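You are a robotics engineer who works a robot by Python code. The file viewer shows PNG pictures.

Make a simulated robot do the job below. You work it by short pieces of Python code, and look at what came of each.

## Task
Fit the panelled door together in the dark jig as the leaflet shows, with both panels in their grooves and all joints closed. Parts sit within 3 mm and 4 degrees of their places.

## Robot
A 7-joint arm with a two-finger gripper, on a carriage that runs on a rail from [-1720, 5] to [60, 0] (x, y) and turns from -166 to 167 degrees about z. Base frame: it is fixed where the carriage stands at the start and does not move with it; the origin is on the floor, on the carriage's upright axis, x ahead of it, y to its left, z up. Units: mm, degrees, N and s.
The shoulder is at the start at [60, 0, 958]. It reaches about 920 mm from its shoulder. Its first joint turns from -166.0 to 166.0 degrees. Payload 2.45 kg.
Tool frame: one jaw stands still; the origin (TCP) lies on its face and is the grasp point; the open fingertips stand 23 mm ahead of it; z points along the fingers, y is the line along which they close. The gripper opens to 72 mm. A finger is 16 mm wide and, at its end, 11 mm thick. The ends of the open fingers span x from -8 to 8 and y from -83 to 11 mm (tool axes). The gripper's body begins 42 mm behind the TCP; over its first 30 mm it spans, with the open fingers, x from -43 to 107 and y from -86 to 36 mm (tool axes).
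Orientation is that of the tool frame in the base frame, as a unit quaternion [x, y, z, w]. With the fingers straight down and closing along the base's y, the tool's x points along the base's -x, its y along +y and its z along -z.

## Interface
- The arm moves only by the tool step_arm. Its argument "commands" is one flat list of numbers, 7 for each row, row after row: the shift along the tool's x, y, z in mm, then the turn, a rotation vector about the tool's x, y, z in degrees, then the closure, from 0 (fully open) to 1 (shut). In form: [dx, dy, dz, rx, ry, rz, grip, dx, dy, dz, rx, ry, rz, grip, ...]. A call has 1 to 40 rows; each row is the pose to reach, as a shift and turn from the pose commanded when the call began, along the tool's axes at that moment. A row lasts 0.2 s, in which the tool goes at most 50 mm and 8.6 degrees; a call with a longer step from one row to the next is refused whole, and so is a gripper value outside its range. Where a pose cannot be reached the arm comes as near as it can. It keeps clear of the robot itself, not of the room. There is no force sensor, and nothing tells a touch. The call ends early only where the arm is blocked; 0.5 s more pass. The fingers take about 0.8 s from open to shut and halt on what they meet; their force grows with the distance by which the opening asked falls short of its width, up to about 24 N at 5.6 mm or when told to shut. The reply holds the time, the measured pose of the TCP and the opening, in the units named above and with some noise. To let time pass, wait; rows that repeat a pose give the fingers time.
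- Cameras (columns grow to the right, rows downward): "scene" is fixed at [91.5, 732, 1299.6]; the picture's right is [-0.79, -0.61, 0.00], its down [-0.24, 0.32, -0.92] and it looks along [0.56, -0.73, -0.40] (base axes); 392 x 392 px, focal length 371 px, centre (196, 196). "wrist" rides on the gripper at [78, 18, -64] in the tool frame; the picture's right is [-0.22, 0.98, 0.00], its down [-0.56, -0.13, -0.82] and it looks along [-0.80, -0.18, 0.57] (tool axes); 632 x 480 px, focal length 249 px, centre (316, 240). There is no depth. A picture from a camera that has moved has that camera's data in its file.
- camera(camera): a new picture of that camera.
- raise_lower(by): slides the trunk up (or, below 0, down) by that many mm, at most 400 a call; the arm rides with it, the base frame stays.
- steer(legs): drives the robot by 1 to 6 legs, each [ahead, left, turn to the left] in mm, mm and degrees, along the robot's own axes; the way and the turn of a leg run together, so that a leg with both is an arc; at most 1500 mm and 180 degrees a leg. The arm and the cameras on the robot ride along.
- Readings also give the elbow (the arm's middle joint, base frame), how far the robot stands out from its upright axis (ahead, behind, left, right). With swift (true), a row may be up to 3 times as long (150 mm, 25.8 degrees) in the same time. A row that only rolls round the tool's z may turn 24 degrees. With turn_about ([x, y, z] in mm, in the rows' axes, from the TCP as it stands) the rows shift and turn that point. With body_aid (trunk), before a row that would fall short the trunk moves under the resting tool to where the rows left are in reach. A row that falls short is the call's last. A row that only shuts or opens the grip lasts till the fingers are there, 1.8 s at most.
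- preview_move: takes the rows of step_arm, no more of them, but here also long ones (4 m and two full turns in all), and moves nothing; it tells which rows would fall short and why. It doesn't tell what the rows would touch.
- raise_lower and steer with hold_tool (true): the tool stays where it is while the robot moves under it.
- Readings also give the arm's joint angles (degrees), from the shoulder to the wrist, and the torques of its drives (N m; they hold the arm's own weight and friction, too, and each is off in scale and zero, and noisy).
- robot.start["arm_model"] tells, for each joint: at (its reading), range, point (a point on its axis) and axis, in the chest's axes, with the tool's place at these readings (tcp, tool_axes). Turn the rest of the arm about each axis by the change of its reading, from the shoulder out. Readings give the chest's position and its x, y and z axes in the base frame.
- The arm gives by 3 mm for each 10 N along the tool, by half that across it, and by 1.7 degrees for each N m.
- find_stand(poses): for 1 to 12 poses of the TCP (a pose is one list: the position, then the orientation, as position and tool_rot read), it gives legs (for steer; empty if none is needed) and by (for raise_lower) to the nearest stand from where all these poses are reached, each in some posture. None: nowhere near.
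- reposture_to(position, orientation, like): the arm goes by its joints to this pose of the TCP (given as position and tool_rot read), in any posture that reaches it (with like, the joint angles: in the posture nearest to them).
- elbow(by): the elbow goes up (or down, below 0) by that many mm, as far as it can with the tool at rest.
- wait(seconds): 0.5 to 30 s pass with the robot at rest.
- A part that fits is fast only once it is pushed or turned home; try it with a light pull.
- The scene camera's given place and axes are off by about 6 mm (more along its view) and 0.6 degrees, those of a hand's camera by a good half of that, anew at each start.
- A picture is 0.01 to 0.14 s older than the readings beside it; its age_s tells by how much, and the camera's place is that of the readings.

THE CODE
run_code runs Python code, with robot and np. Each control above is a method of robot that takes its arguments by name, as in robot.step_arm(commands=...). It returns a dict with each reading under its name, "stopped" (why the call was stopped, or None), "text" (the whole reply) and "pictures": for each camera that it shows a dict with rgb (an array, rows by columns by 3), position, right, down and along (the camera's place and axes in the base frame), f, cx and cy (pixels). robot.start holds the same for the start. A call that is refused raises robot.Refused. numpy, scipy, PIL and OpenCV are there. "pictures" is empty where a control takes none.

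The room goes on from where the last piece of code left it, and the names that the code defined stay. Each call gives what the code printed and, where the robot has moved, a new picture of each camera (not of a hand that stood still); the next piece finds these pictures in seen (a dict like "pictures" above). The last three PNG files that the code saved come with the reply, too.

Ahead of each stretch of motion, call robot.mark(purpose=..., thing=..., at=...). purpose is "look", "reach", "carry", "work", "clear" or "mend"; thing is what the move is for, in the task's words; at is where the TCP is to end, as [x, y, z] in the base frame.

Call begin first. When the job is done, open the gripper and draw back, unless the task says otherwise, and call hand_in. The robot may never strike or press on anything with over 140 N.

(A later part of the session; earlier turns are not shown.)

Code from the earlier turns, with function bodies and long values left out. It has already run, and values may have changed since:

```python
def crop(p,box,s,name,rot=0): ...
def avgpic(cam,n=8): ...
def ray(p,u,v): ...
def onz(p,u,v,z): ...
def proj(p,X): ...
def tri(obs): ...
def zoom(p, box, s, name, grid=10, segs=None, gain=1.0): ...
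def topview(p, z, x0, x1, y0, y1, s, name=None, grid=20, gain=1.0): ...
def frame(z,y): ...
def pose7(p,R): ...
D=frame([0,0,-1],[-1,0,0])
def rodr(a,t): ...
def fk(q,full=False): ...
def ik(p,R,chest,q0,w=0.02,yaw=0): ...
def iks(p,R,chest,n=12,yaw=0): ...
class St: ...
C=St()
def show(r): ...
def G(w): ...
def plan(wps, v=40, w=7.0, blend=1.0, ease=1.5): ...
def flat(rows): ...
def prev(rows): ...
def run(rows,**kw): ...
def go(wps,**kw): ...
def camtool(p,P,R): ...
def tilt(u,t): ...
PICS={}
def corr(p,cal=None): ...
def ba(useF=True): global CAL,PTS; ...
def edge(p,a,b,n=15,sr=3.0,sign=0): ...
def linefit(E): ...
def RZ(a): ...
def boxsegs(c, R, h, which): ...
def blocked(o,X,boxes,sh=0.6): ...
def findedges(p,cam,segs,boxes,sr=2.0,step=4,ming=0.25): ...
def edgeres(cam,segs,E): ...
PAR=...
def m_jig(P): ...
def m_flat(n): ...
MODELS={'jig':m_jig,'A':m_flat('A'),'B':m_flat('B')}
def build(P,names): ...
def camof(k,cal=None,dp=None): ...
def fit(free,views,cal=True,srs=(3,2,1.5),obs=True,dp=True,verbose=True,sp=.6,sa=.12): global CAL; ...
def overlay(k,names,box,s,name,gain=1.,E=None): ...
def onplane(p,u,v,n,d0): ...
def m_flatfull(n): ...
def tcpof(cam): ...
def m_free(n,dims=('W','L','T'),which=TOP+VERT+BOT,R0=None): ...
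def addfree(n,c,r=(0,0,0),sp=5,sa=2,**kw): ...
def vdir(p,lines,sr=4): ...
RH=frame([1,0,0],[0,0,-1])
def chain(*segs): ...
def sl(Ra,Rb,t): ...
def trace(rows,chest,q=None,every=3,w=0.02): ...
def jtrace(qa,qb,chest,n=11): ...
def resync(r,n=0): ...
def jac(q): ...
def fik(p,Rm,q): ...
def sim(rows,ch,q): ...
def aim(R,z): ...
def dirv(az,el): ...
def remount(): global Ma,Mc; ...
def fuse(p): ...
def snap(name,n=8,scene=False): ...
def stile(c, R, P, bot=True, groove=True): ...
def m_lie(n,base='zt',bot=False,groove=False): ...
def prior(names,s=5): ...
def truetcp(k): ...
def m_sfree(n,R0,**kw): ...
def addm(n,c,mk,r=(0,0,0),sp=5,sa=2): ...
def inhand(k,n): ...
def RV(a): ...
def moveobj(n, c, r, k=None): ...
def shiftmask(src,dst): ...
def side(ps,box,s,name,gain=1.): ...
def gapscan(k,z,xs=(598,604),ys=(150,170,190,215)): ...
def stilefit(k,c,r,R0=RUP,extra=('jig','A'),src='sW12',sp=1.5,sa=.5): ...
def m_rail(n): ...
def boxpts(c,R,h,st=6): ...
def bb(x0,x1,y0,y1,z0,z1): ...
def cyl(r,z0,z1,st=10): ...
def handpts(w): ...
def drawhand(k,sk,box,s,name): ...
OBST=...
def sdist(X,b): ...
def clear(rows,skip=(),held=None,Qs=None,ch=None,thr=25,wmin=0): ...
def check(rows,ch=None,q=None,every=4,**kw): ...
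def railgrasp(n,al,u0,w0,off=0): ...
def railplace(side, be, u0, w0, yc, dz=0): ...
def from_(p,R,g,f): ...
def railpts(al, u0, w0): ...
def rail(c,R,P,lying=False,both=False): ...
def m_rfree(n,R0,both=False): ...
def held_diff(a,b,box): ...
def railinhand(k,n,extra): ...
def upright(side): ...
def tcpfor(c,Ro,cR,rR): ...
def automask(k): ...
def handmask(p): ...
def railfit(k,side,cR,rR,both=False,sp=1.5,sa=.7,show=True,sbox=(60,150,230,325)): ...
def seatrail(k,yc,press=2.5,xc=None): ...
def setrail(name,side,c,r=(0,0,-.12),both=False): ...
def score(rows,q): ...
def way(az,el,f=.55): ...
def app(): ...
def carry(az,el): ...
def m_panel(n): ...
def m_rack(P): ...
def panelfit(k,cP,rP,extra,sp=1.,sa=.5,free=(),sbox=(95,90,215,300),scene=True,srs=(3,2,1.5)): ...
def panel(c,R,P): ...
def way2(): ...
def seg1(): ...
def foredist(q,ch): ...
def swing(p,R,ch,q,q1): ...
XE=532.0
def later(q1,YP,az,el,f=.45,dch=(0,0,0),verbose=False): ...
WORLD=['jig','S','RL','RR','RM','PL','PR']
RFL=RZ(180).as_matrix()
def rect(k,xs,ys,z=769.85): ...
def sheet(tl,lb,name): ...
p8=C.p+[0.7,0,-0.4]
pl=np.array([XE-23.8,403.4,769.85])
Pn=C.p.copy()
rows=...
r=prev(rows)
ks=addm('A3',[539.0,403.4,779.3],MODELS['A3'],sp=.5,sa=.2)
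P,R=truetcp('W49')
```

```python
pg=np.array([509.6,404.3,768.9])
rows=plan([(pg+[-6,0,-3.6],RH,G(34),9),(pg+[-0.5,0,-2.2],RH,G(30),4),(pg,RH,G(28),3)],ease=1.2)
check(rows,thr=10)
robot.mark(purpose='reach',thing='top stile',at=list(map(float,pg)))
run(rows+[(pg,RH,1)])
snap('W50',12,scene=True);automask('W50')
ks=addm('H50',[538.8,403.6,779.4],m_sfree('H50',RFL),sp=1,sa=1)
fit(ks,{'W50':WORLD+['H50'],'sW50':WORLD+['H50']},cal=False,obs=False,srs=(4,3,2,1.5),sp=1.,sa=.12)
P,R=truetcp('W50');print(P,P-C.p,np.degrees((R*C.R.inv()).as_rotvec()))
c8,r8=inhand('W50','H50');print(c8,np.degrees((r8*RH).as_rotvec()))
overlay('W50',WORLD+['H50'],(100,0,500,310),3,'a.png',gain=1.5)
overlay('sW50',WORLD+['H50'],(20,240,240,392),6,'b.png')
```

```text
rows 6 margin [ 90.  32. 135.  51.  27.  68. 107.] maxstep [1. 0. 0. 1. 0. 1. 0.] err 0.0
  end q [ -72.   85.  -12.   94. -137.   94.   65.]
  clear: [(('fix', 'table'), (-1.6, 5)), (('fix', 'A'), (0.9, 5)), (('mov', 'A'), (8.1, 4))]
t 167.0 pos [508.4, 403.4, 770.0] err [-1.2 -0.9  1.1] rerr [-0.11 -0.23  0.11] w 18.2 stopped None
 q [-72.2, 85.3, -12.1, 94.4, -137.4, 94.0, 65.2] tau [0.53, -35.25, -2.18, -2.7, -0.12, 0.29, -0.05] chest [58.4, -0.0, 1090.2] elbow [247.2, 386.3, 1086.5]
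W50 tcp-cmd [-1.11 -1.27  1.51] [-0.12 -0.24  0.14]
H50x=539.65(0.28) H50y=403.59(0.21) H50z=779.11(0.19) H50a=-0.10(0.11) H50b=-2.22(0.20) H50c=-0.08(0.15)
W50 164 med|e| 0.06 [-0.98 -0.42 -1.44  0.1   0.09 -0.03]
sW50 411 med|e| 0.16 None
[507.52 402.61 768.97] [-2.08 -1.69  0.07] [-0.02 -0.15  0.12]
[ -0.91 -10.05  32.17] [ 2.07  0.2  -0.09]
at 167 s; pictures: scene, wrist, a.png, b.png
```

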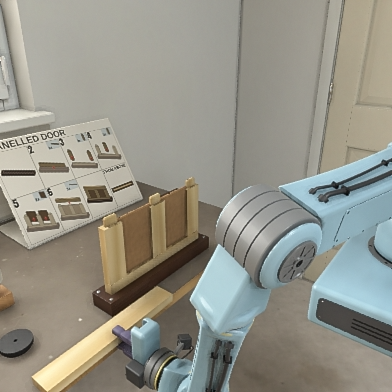

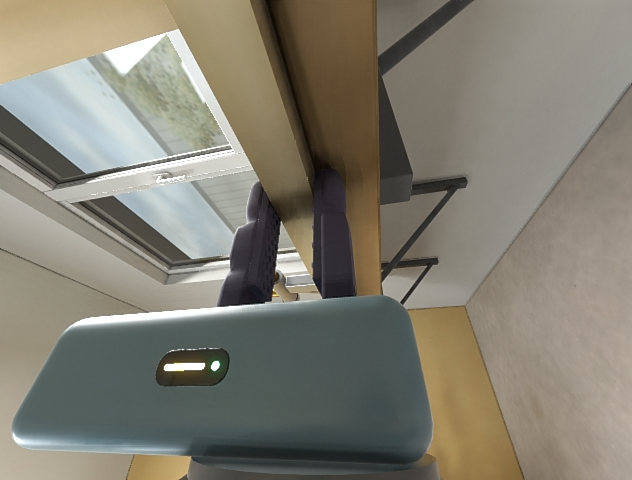

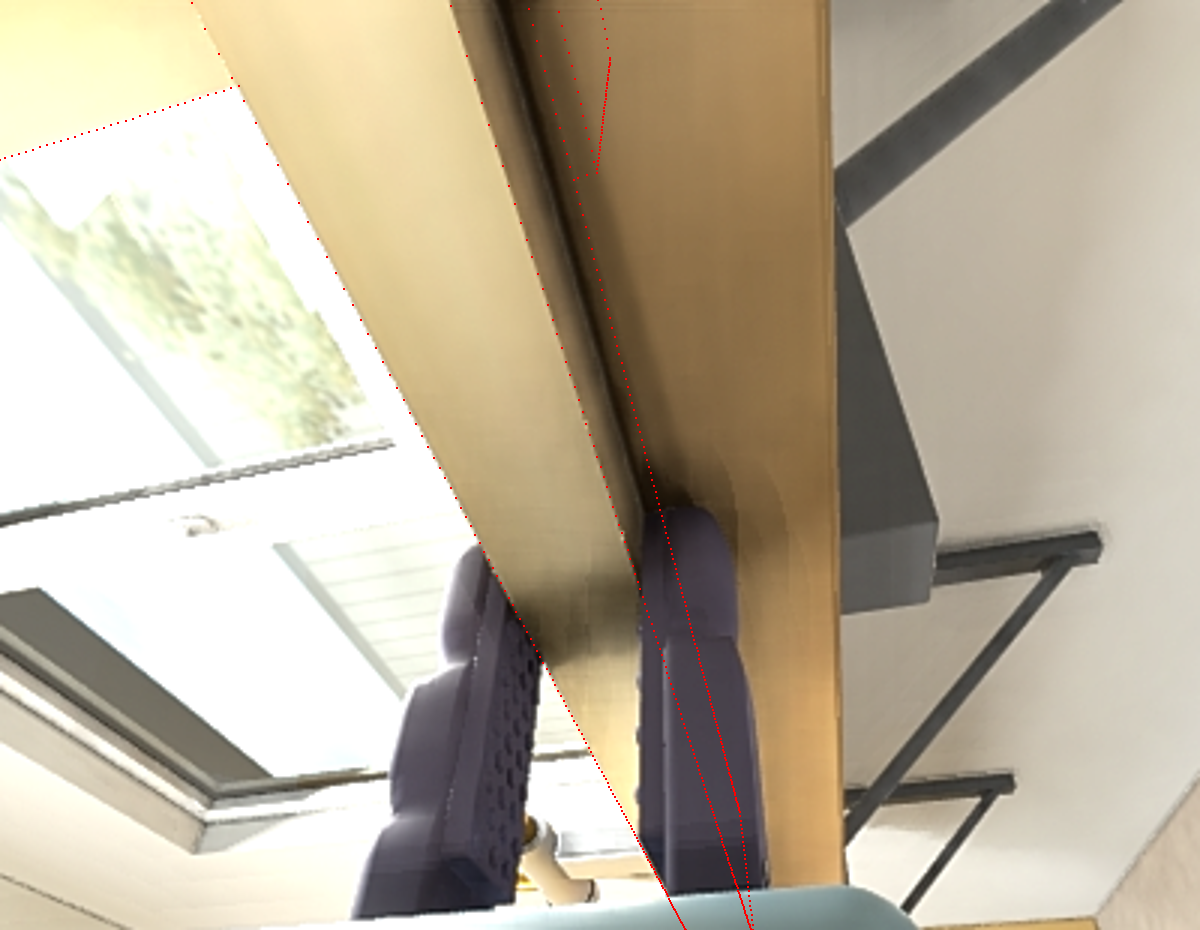

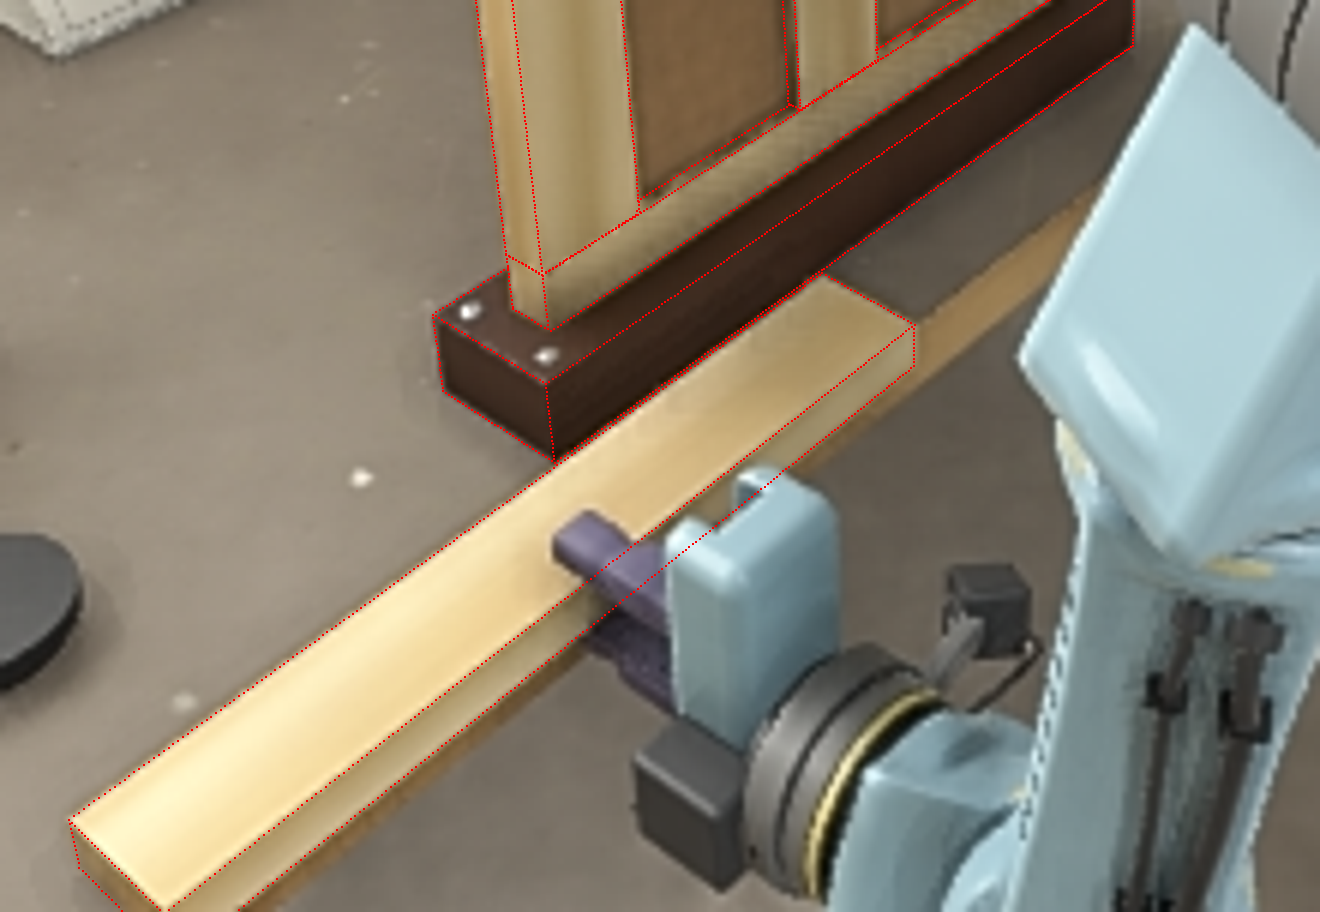

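```python
del OBST['A']
robot.mark(purpose='carry',thing='top stile',at=[602.,198.,1040.])
go([(C.p+[-1.2,0,3],RH,1,2.5),(C.p+[-1.2,0,15],RH,1,6)],ease=1.2)
snap('W51',12,scene=True);automask('W51')
P,R=PICS['W51']['tcp']
ks=addm('H51',P+R.apply([-0.9,-9,32]),m_sfree('H51',RFL),sp=1.5,sa=1.5)
fit(ks,{'W51':WORLD+['H51'],'sW51':WORLD+['H51']},cal=False,obs=False,srs=(4,3,2,1.5),sp=1.,sa=.12)
P,R=truetcp('W51');print(P,P-C.p,np.degrees((R*C.R.inv()).as_rotvec()))
c9,r9=inhand('W51','H51');print(c9,np.degrees((r9*RH).as_rotvec()))
overlay('W51',WORLD+['H51'],(100,0,500,310),3,'a.png',gain=1.5)
overlay('sW51',WORLD+['H51'],(20,240,240,392),6,'b.png')
```

```text
t 168.3 pos [507.7, 403.4, 784.2] err [-0.7 -0.9  0.3] rerr [-0.11  0.11  0.23] w 18.2 stopped None
 q [-72.4, 83.1, -12.2, 96.5, -137.5, 93.6, 65.4] tau [-1.01, -38.54, -2.43, -1.74, 0.21, 0.82, -0.05] chest [58.7, 0.2, 1090.2] elbow [248.3, 382.9, 1102.9]
W51 tcp-cmd [-0.58 -0.46  0.58] [-0.09  0.09  0.22]
H51x=538.75(0.25) H51y=403.90(0.19) H51z=793.23(0.15) H51a=-0.09(0.10) H51b=-0.20(0.18) H51c=-0.22(0.15)
W51 229 med|e| 0.24 [-1.35 -1.48 -0.6  -0.06 -0.16 -0.04]
sW51 407 med|e| 0.16 None
[506.47 402.36 783.88] [-1.93 -1.94 -0.02] [-0.15 -0.08  0.17]
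[-1.41 -9.32 32.29] [0.12 0.39 0.06]
at 168 s; pictures: scene, wrist, a.png, b.png
```

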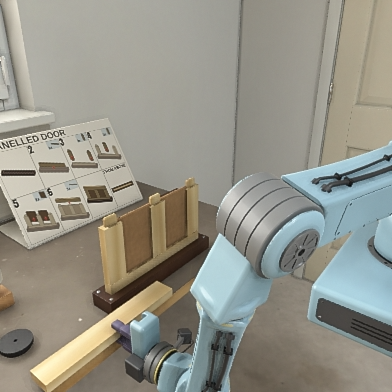

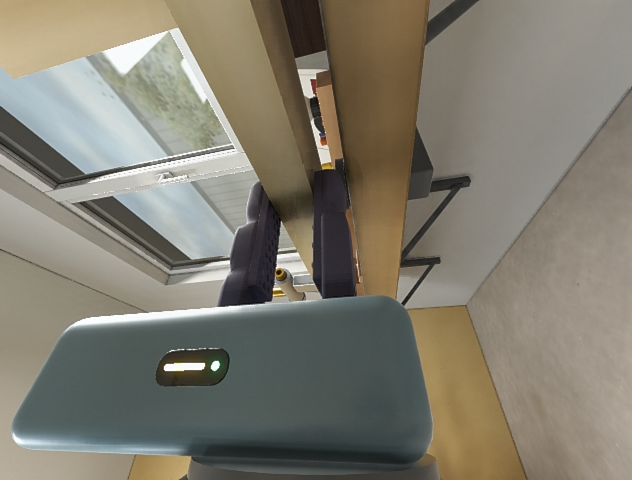

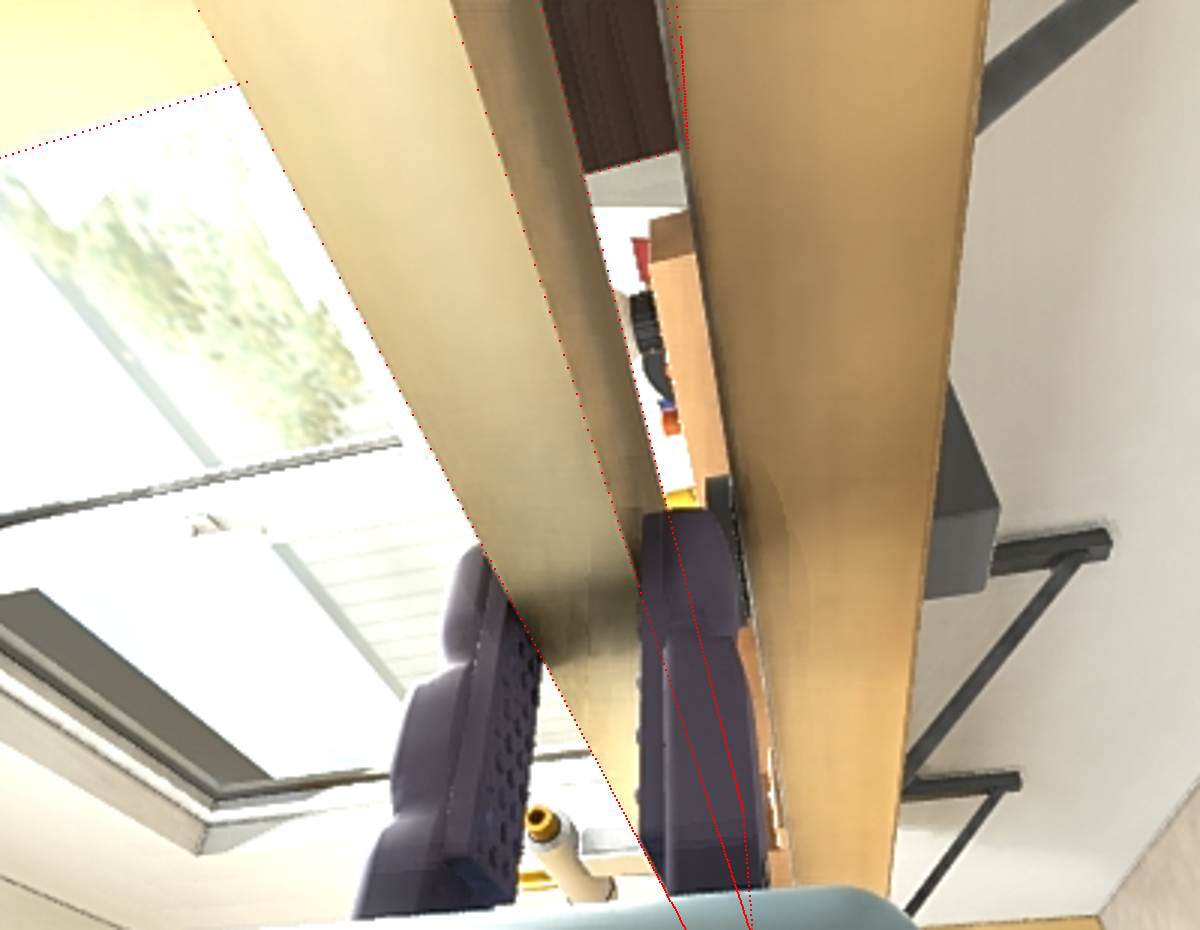

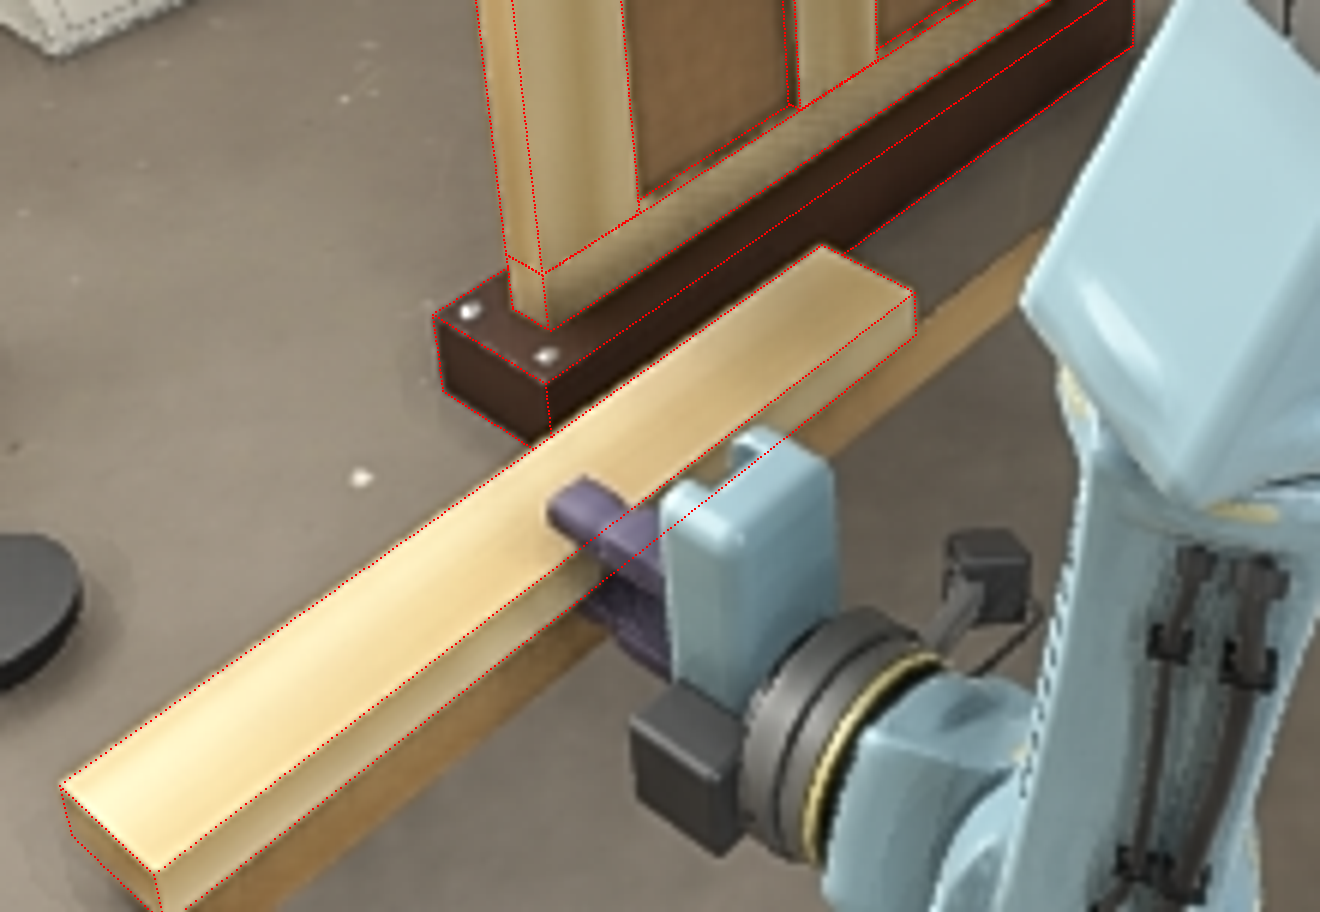

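```python
RDN=(RV([0,90,0])*RZ(180)).as_matrix();print(RDN.round(2))
cT=np.array([-1.1,-9.2,32.2])
stB=boxpts(cT,np.eye(3),np.array([150,9.45,22.5]))
pD=np.array([611.3,198.3,976.5+22.5+9])-D.apply(cT);print(pD)
Pn=C.p.copy()
for az in(0,-10,-20):
    rows=plan([(Pn+[2,0,40],sl(RH,D,.1),1,22),(Pn+[18,-5,150],aim(sl(RH,D,.55),dirv(az,-49.5)),1),((545,385,1035),sl(RH,D,.97),1),((585,290,1062),D,1,32),(pD+[0,5,16],D,1,28),(pD,D,1,9)],w=6,ease=2.2)
    qe=check(rows,held=stB,wmin=19,thr=40)
for i,(p,R,g) in enumerate(rows): print(i,p.round(0),round(min(sdist(p+R.apply(stB),b).min() for o in('RL','RM','RR','PL','PR','jig') for b in OBST[o]),1))
```

```text
[[-0. -0.  1.]
 [ 0. -1.  0.]
 [ 1.  0.  0.]]
[ 602.1  197.2 1040.2]
  rows 26 margin [ 92.  35. 107.  36.  26.  70. 106.] maxstep [ 5.  5.  6.  4. 12.  7. 15.] err 0.0
  end q [  4.  39.  39.  98. -47.  63. -60.]
  clear: [(('fix', 'table'), (7.0, 0)), (('held', 'RL'), (9.5, 25)), (('held', 'RM'), (9.6, 25)), (('held', 'RR'), (9.9, 25)), (('held', 'jig'), (17.1, 1)), (('held', 'table'), (17.2, 0)), (('held', 'PL'), (22.4, 25)), (('held', 'PR'), (22.4, 25)), (('held', 'S'), (33.5, 2)), (('mov', 'table'), (37.0, 0))]
  rows 26 margin [ 92.  35. 106.  39.  26.  70. 106.] maxstep [ 5.  5.  5.  4. 10.  6. 11.] err 0.0
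  end q [  5.  39.  40.  98. -47.  63. -59.]
  clear: [(('fix', 'table'), (7.1, 0)), (('held', 'RL'), (9.5, 25)), (('held', 'RM'), (9.6, 25)), (('held', 'RR'), (9.9, 25)), (('held', 'jig'), (17.1, 1)), (('held', 'table'), (17.3, 0)), (('held', 'PL'), (22.4, 25)), (('held', 'PR'), (22.4, 25)), (('held', 'S'), (33.9, 2)), (('mov', 'table'), (37.1, 0))]
  rows 27 margin [ 92.  35. 106.  40.  26.  70. 106.] maxstep [ 5.  5.  4.  3.  9.  5. 10.] err 0.0
  end q [  5.  39.  41.  98. -48.  63. -59.]
  clear: [(('fix', 'table'), (6.9, 0)), (('held', 'RL'), (9.5, 26)), (('held', 'RM'), (9.6, 26)), (('held', 'RR'), (9.9, 26)), (('held', 'table'), (17.1, 0)), (('held', 'jig'), (17.1, 1)), (('held', 'PL'), (22.4, 26)), (('held', 'PR'), (22.4, 26)), (('held', 'S'), (34.2, 2)), (('mov', 'table'), (36.9, 0))]
0 [509. 404. 788.] 17.9
1 [509. 404. 802.] 17.1
2 [511. 404. 822.] 19.6
3 [512. 404. 838.] 27.1
4 [515. 403. 853.] 32.2
5 [517. 402. 867.] 31.5
6 [519. 402. 882.] 31.2
7 [521. 401. 896.] 31.2
8 [523. 400. 911.] 31.6
9 [525. 400. 925.] 32.3
10 [528. 398. 940.] 32.3
11 [530. 396. 955.] 31.8
12 [533. 394. 971.] 31.6
13 [536. 392. 986.] 31.9
14 [ 539.  390. 1001.] 32.7
15 [ 542.  388. 1017.] 35.4
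16 [ 546.  381. 1031.] 39.3
17 [ 555.  362. 1041.] 35.0
18 [ 566.  335. 1049.] 29.4
19 [ 577.  307. 1057.] 28.7
20 [ 586.  280. 1060.] 29.8
21 [ 592.  254. 1060.] 28.9
22 [ 597.  227. 1058.] 27.2
23 [ 601.  208. 1054.] 23.5
24 [ 602.  199. 1047.] 16.8
25 [ 602.  198. 1042.] 11.2
26 [ 602.  197. 1040.] 9.5
at 168 s; pictures: none, as the robot has not moved
```

```python
rows=plan([(Pn+[1,0,40],sl(RH,D,.1),1,22),(Pn+[17,-5,150],aim(sl(RH,D,.55),dirv(-12,-49.5)),1),((545,385,1036),sl(RH,D,.97),1),((585,290,1062),D,1,32),(pD+[0,5,16],D,1,28),(pD,D,1,9)],w=6,ease=2.2)
qe=check(rows,held=stB,wmin=19,thr=20);r=prev(rows)
assert r['every row is in reach']
robot.mark(purpose='carry',thing='top stile',at=list(map(float,pD)))
run(rows)
def topfit(k,c,r,sp=1.5,sa=1.,srs=(4,3,2,1.5)):
    automask(k);P,R=PICS[k]['tcp'];n='H'+k[1:]
    ks=addm(n,P+R.apply(c),m_sfree(n,RDN,groove=False),r=np.degrees((R*r).as_rotvec()),sp=sp,sa=sa)
    fit(ks,{k:WORLD+[n],'s'+k:WORLD+[n]},cal=False,obs=False,srs=srs,sp=.9,sa=.1)
    P,R=truetcp(k);c2,r2=inhand(k,n);print('true-cmd',P-C.p,np.degrees((R*C.R.inv()).as_rotvec()),'in hand',c2,np.degrees((r2*D).as_rotvec()))
    cc=np.array([PAR[n+a] for a in'xyz']);Ro=RV([PAR[n+a] for a in'abc'])
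    for y in(127.4,0,-127.4): print('  mouth',cc+Ro.apply([0,y,-22.45]))
    overlay(k,WORLD+[n],(150,0,480,310),3.6,'a.png',gain=1.2)
    overlay('s'+k,WORLD+[n],(85,130,225,290),7,'b.png')
    return c2,r2
snap('W52',12,scene=True)
c10,r10=topfit('W52',cT,D.inv())
```

```text
rows 26 margin [ 92.  35. 106.  39.  26.  70. 106.] maxstep [ 5.  5.  5.  4.  9.  6. 11.] err 0.0
  end q [  5.  39.  40.  98. -48.  63. -59.]
  clear: [(('fix', 'table'), (7.2, 0)), (('held', 'RL'), (9.5, 25)), (('held', 'RM'), (9.6, 25)), (('held', 'RR'), (9.9, 25)), (('held', 'table'), (17.3, 0)), (('held', 'jig'), (17.6, 1))]
26 every row is in reach
Traceback (most recent call last):
  File "code116", line 3, in <module>
    assert r['every row is in reach']
           ~^^^^^^^^^^^^^^^^^^^^^^^^^
AssertionError
at 168 s; pictures: scene, wrist
```

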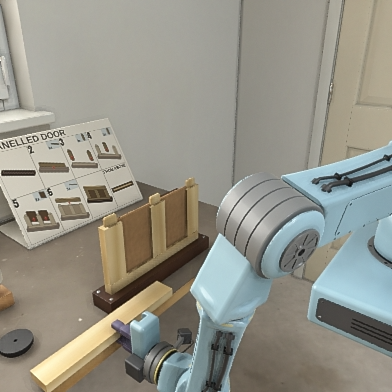

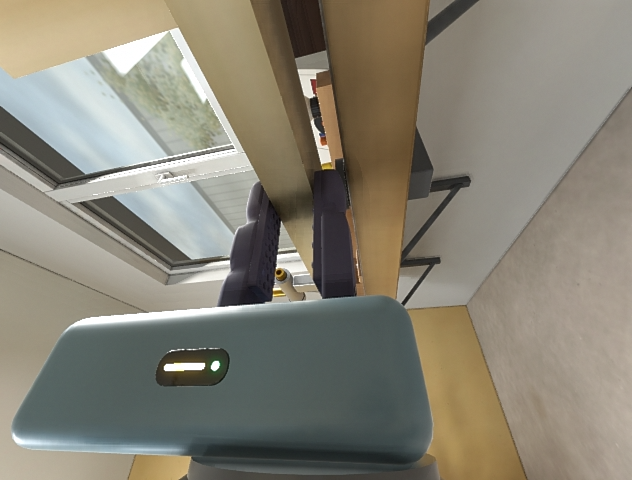

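```python
robot.mark(purpose='carry',thing='top stile',at=list(map(float,pD)))
run(rows)
def topfit(k,c,r,sp=1.5,sa=1.,srs=(4,3,2,1.5)):
    automask(k);P,R=PICS[k]['tcp'];n='H'+k[1:]
    ks=addm(n,P+R.apply(c),m_sfree(n,RDN,groove=False),r=np.degrees((R*r).as_rotvec()),sp=sp,sa=sa)
    fit(ks,{k:WORLD+[n],'s'+k:WORLD+[n]},cal=False,obs=False,srs=srs,sp=.9,sa=.1)
    P,R=truetcp(k);c2,r2=inhand(k,n);print('true-cmd',P-C.p,np.degrees((R*C.R.inv()).as_rotvec()),'in hand',c2,np.degrees((r2*D).as_rotvec()))
    cc=np.array([PAR[n+a] for a in'xyz']);Ro=RV([PAR[n+a] for a in'abc'])
    for y in(127.4,0,-127.4): print('  mouth',cc+Ro.apply([0,y,-22.45]))
    overlay(k,WORLD+[n],(150,0,480,310),3.6,'a.png',gain=1.2)
    overlay('s'+k,WORLD+[n],(85,130,225,290),7,'b.png')
    return c2,r2
snap('W52',12,scene=True)
c10,r10=topfit('W52',cT,D.inv())
```

```text
t 173.8 pos [601.8, 197.4, 1041.2] err [-0.3  0.2  1. ] rerr [-0.08 -0.08  0.16] w 18.2 stopped None
 q [4.7, 39.1, 40.4, 98.2, -47.7, 63.6, -59.6] tau [-0.41, -31.58, 3.31, -8.37, -0.17, -0.08, -0.01] chest [57.9, 0.5, 1088.8] elbow [395.9, 0.3, 1388.3]
W52 tcp-cmd [-0.3  -0.14  1.2 ] [-0.16 -0.06  0.14]
H52x=610.84(0.17) H52y=197.99(0.39) H52z=1009.52(0.25) H52a=-0.64(0.13) H52b=-0.14(0.14) H52c=0.11(0.11)
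W52 380 med|e| 0.11 [-0.03 -0.15 -0.48 -0.02  0.   -0.02]
sW52 402 med|e| 0.15 None
true-cmd [-0.33 -0.29  0.72] [-0.18 -0.06  0.12] in hand [-1.17 -9.04 31.4 ] [0.08 0.47 0.01]
  mouth [610.64 325.13 985.64]
  mouth [610.89 197.74 987.07]
  mouth [611.14  70.35 988.51]
at 174 s; pictures: scene, wrist, a.png, b.png
```

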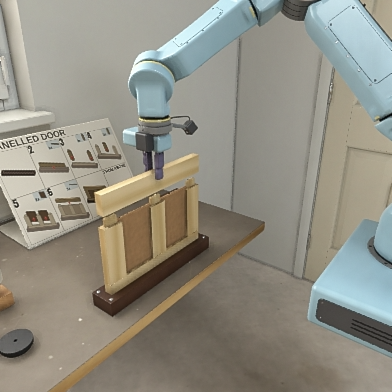

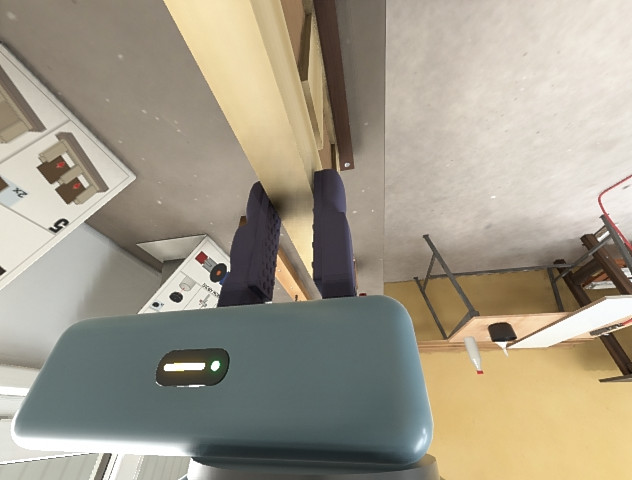

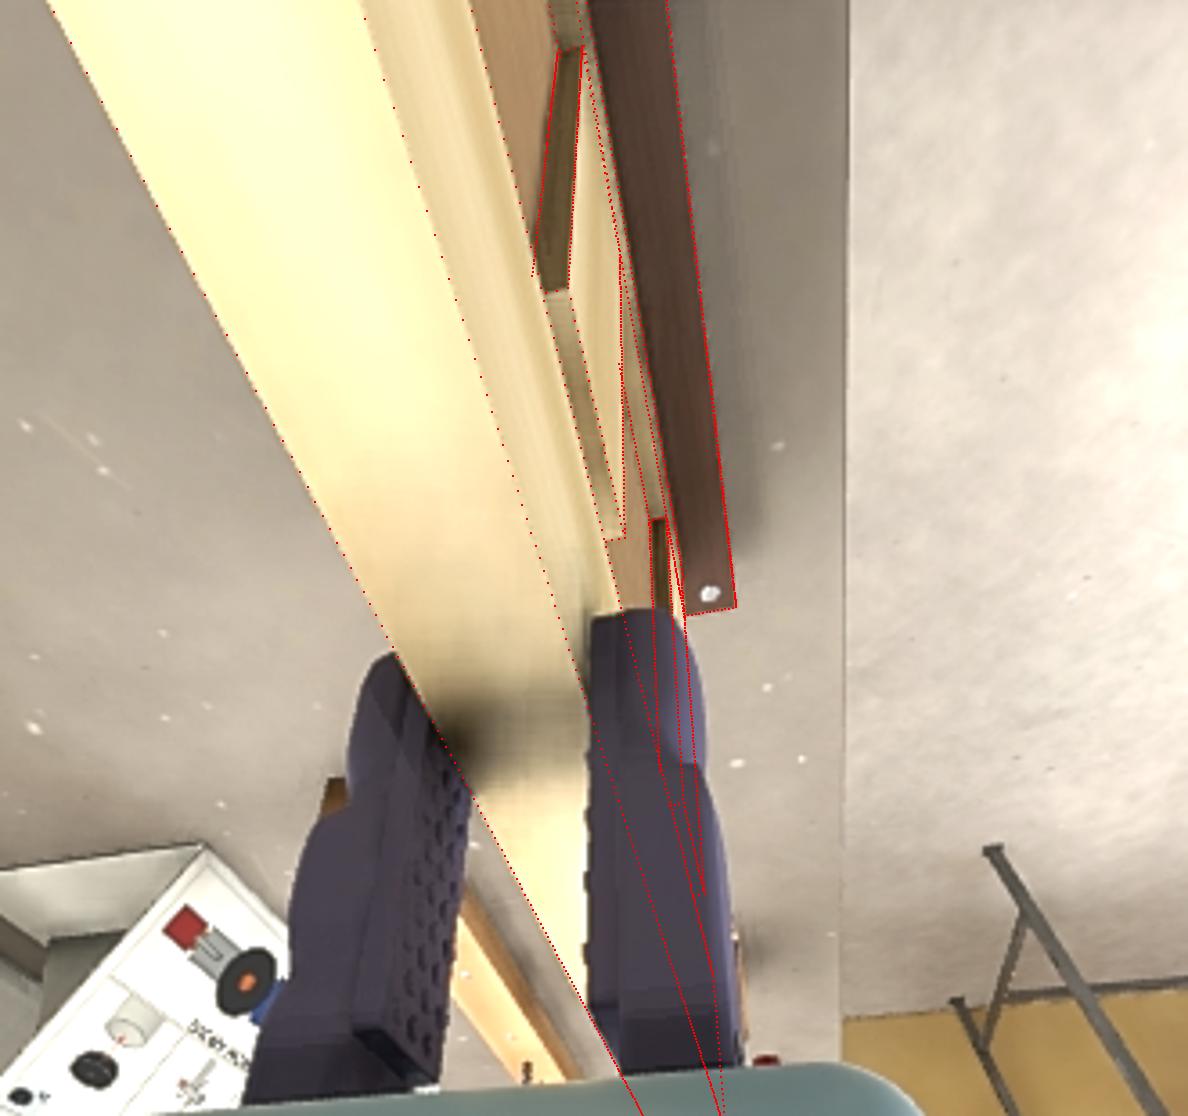

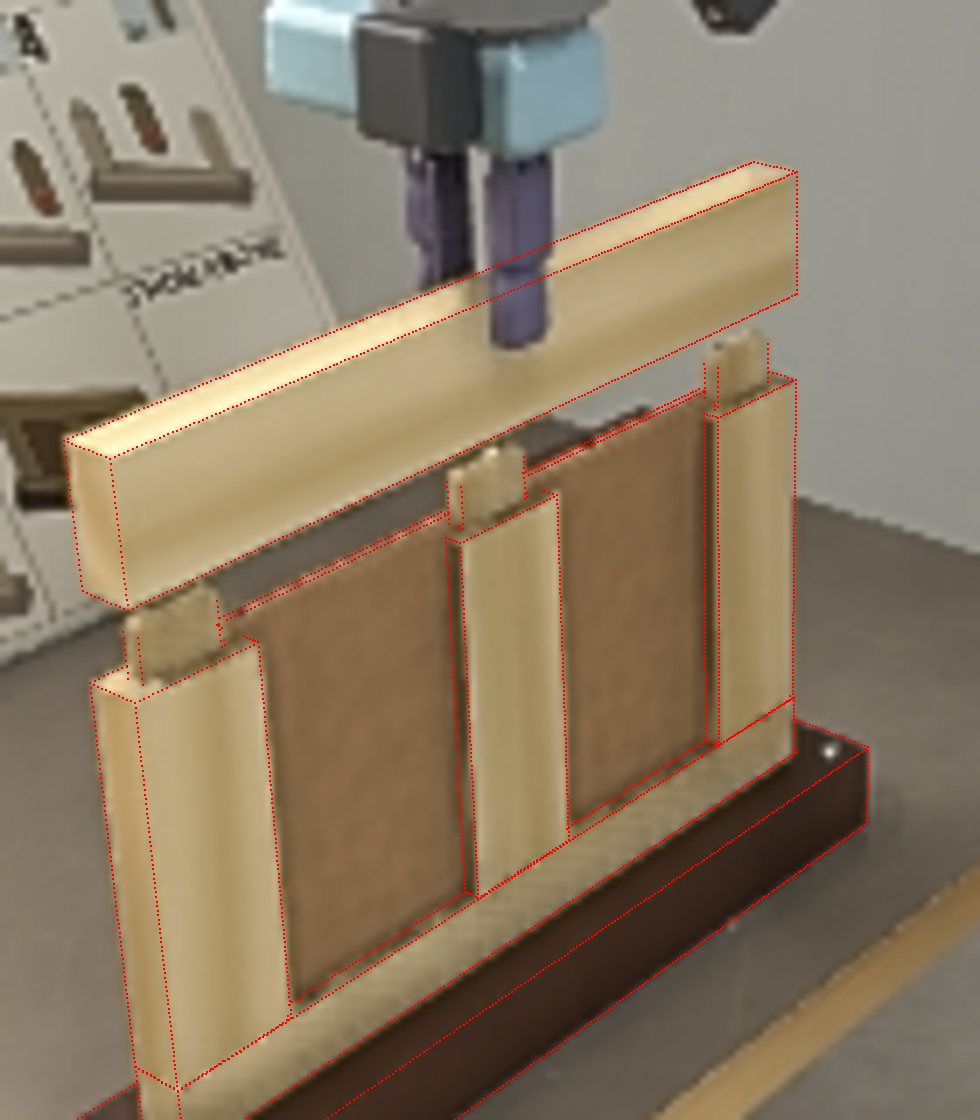

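```python
p1,R1=moveobj('H52',[611.3,198.2,978.6+22.45],[0,0,-.1])
p1=p1+[0,0,0.6]
print(p1-C.p)
robot.mark(purpose='carry',thing='top stile',at=list(map(float,p1)))
go([(p1,R1,1,3.5)],ease=1.2)
snap('W53',14,scene=True)
c11,r11=topfit('W53',c10,r10,sp=.8,sa=.4,srs=(3,2,1.5))
```

```text
[ 0.53 -0.11 -7.86]
t 175.1 pos [602.7, 196.2, 1032.0] err [ 0.07 -0.89 -0.34] rerr [-0.24 -0.22  0.37] w 18.2 stopped None
 q [5.0, 39.8, 40.4, 98.9, -47.5, 61.7, -58.8] tau [0.3, -32.7, 3.58, -8.32, -0.06, -0.03, -0.07] chest [57.9, 0.4, 1088.8] elbow [398.6, 0.1, 1381.4]
W53 tcp-cmd [-0.3  -0.63  0.3 ] [-0.15 -0.28  0.35]
H53x=611.16(0.16) H53y=198.49(0.38) H53z=1000.82(0.25) H53a=0.12(0.14) H53b=-0.23(0.13) H53c=0.22(0.12)
W53 384 med|e| 0.11 [-0.21  0.27 -0.51  0.06  0.03  0.02]
sW53 395 med|e| 0.15 None
true-cmd [-0.52 -0.35 -0.21] [-0.09 -0.26  0.38] in hand [-1.42 -8.98 31.34] [ 0.11  0.43 -0.05]
  mouth [610.76 325.94 978.65]
  mouth [611.25 198.54 978.37]
  mouth [611.73  71.14 978.1 ]
at 175 s; pictures: scene, wrist, a.png, b.png
```

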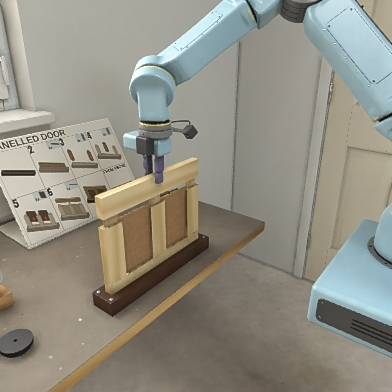

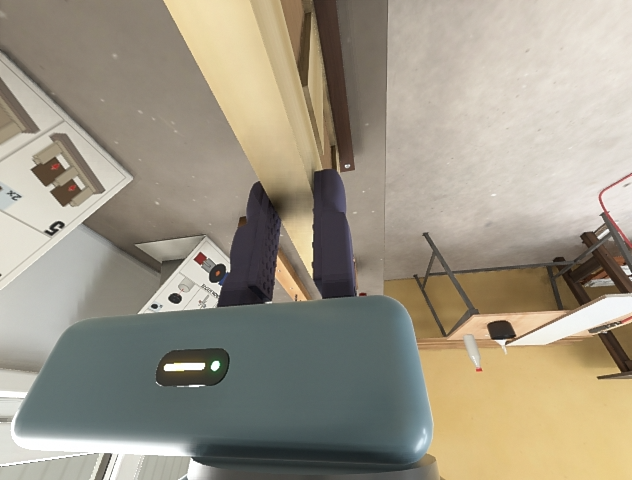

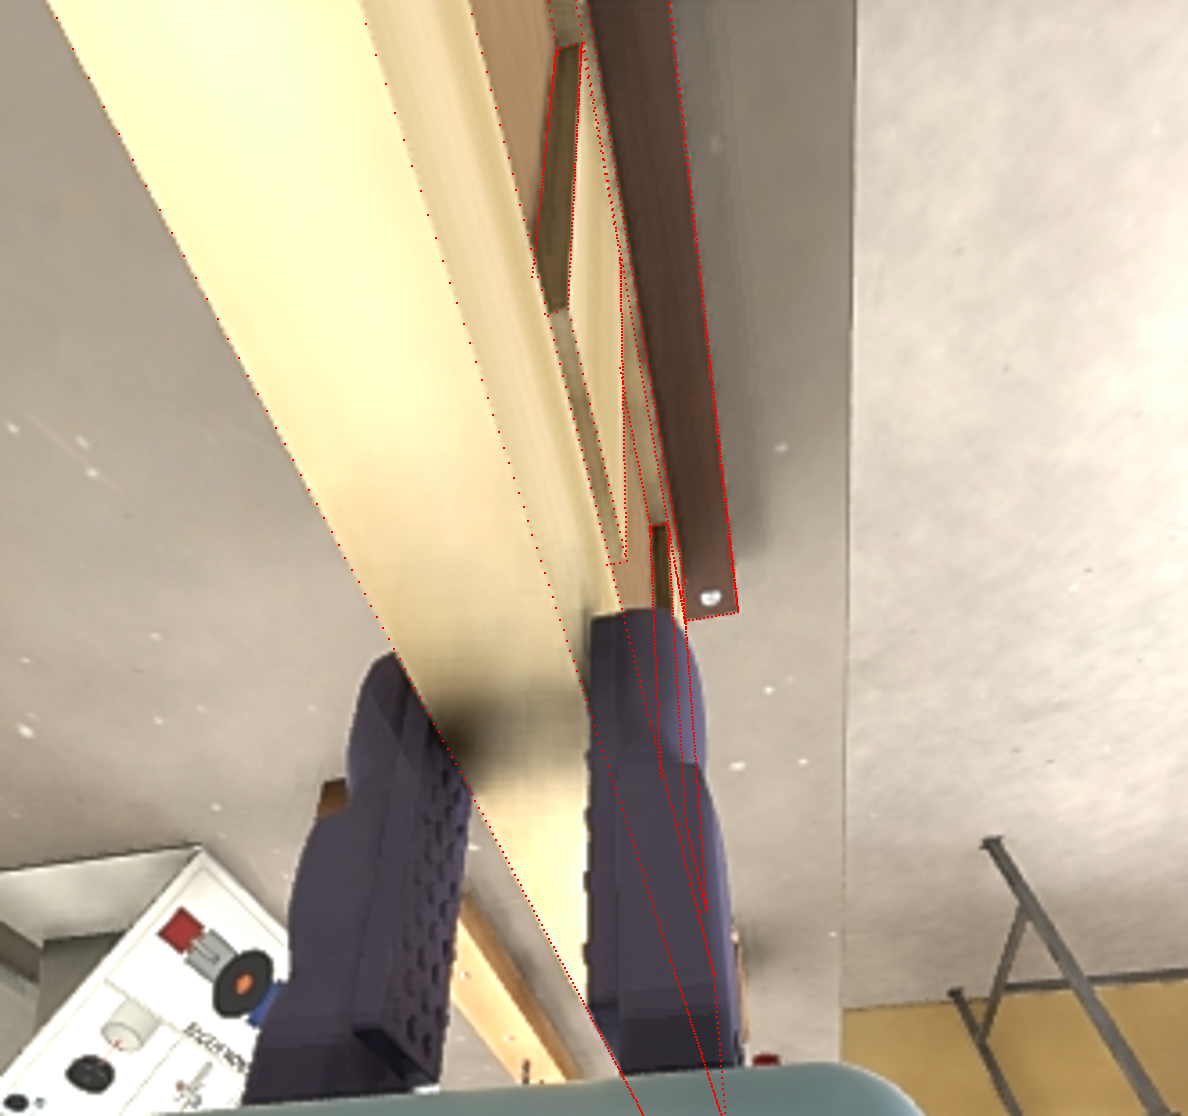

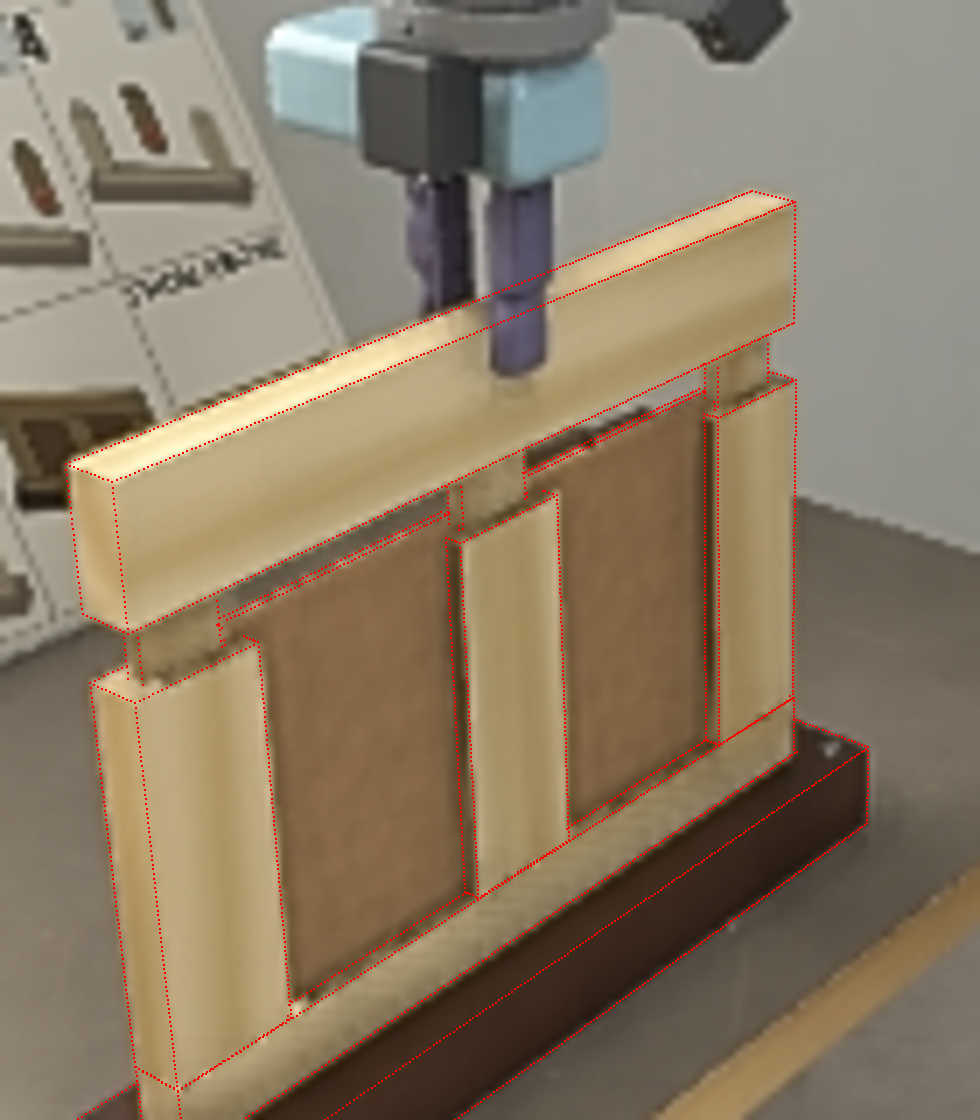

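```python
p1,R1=moveobj('H53',[611.25,198.3,1000.8],[0.05,-0.15,-.13])
p2=p1+[0,0,-8]
robot.mark(purpose='work',thing='top stile',at=list(map(float,p2)))
run([(p1+[0,0,-.5],R1,1),(p1+[0,0,-1.5],R1,1),(p1+[0,0,-3.3],R1,1),(p1+[0,0,-5.3],R1,1),(p1+[0,0,-7],R1,1),(p2,R1,1)])
snap('W54',14,scene=True)
c12,r12=topfit('W54',c11,r11,sp=1,sa=.6,srs=(3,2,1.5))
```

```text
t 176.6 pos [602.0, 197.6, 1023.8] err [-0.76  0.6  -0.53] rerr [-0.09 -0.37  0.23] w 18.2 stopped None
 q [4.6, 40.4, 39.9, 99.1, -47.6, 60.7, -57.7] tau [-0.66, -31.66, 3.45, -8.23, -0.13, -0.09, -0.03] chest [58.0, 0.5, 1088.8] elbow [400.2, 2.8, 1376.7]
W54 tcp-cmd [-0.43  0.59  0.13] [-0.09 -0.38  0.23]
H54x=611.51(0.15) H54y=198.62(0.36) H54z=993.25(0.26) H54a=0.13(0.14) H54b=-0.24(0.14) H54c=-0.31(0.11)
W54 386 med|e| 0.11 [ 0.08 -0.66  0.01  0.05  0.    0.01]
sW54 406 med|e| 0.17 None
true-cmd [-0.35 -0.07  0.13] [-0.04 -0.38  0.25] in hand [-1.46 -9.   31.26] [ 0.07  0.4  -0.  ]
  mouth [612.3  326.07 971.09]
  mouth [611.61 198.67 970.8 ]
  mouth [610.92  71.28 970.5 ]
at 177 s; pictures: scene, wrist, a.png, b.png
```

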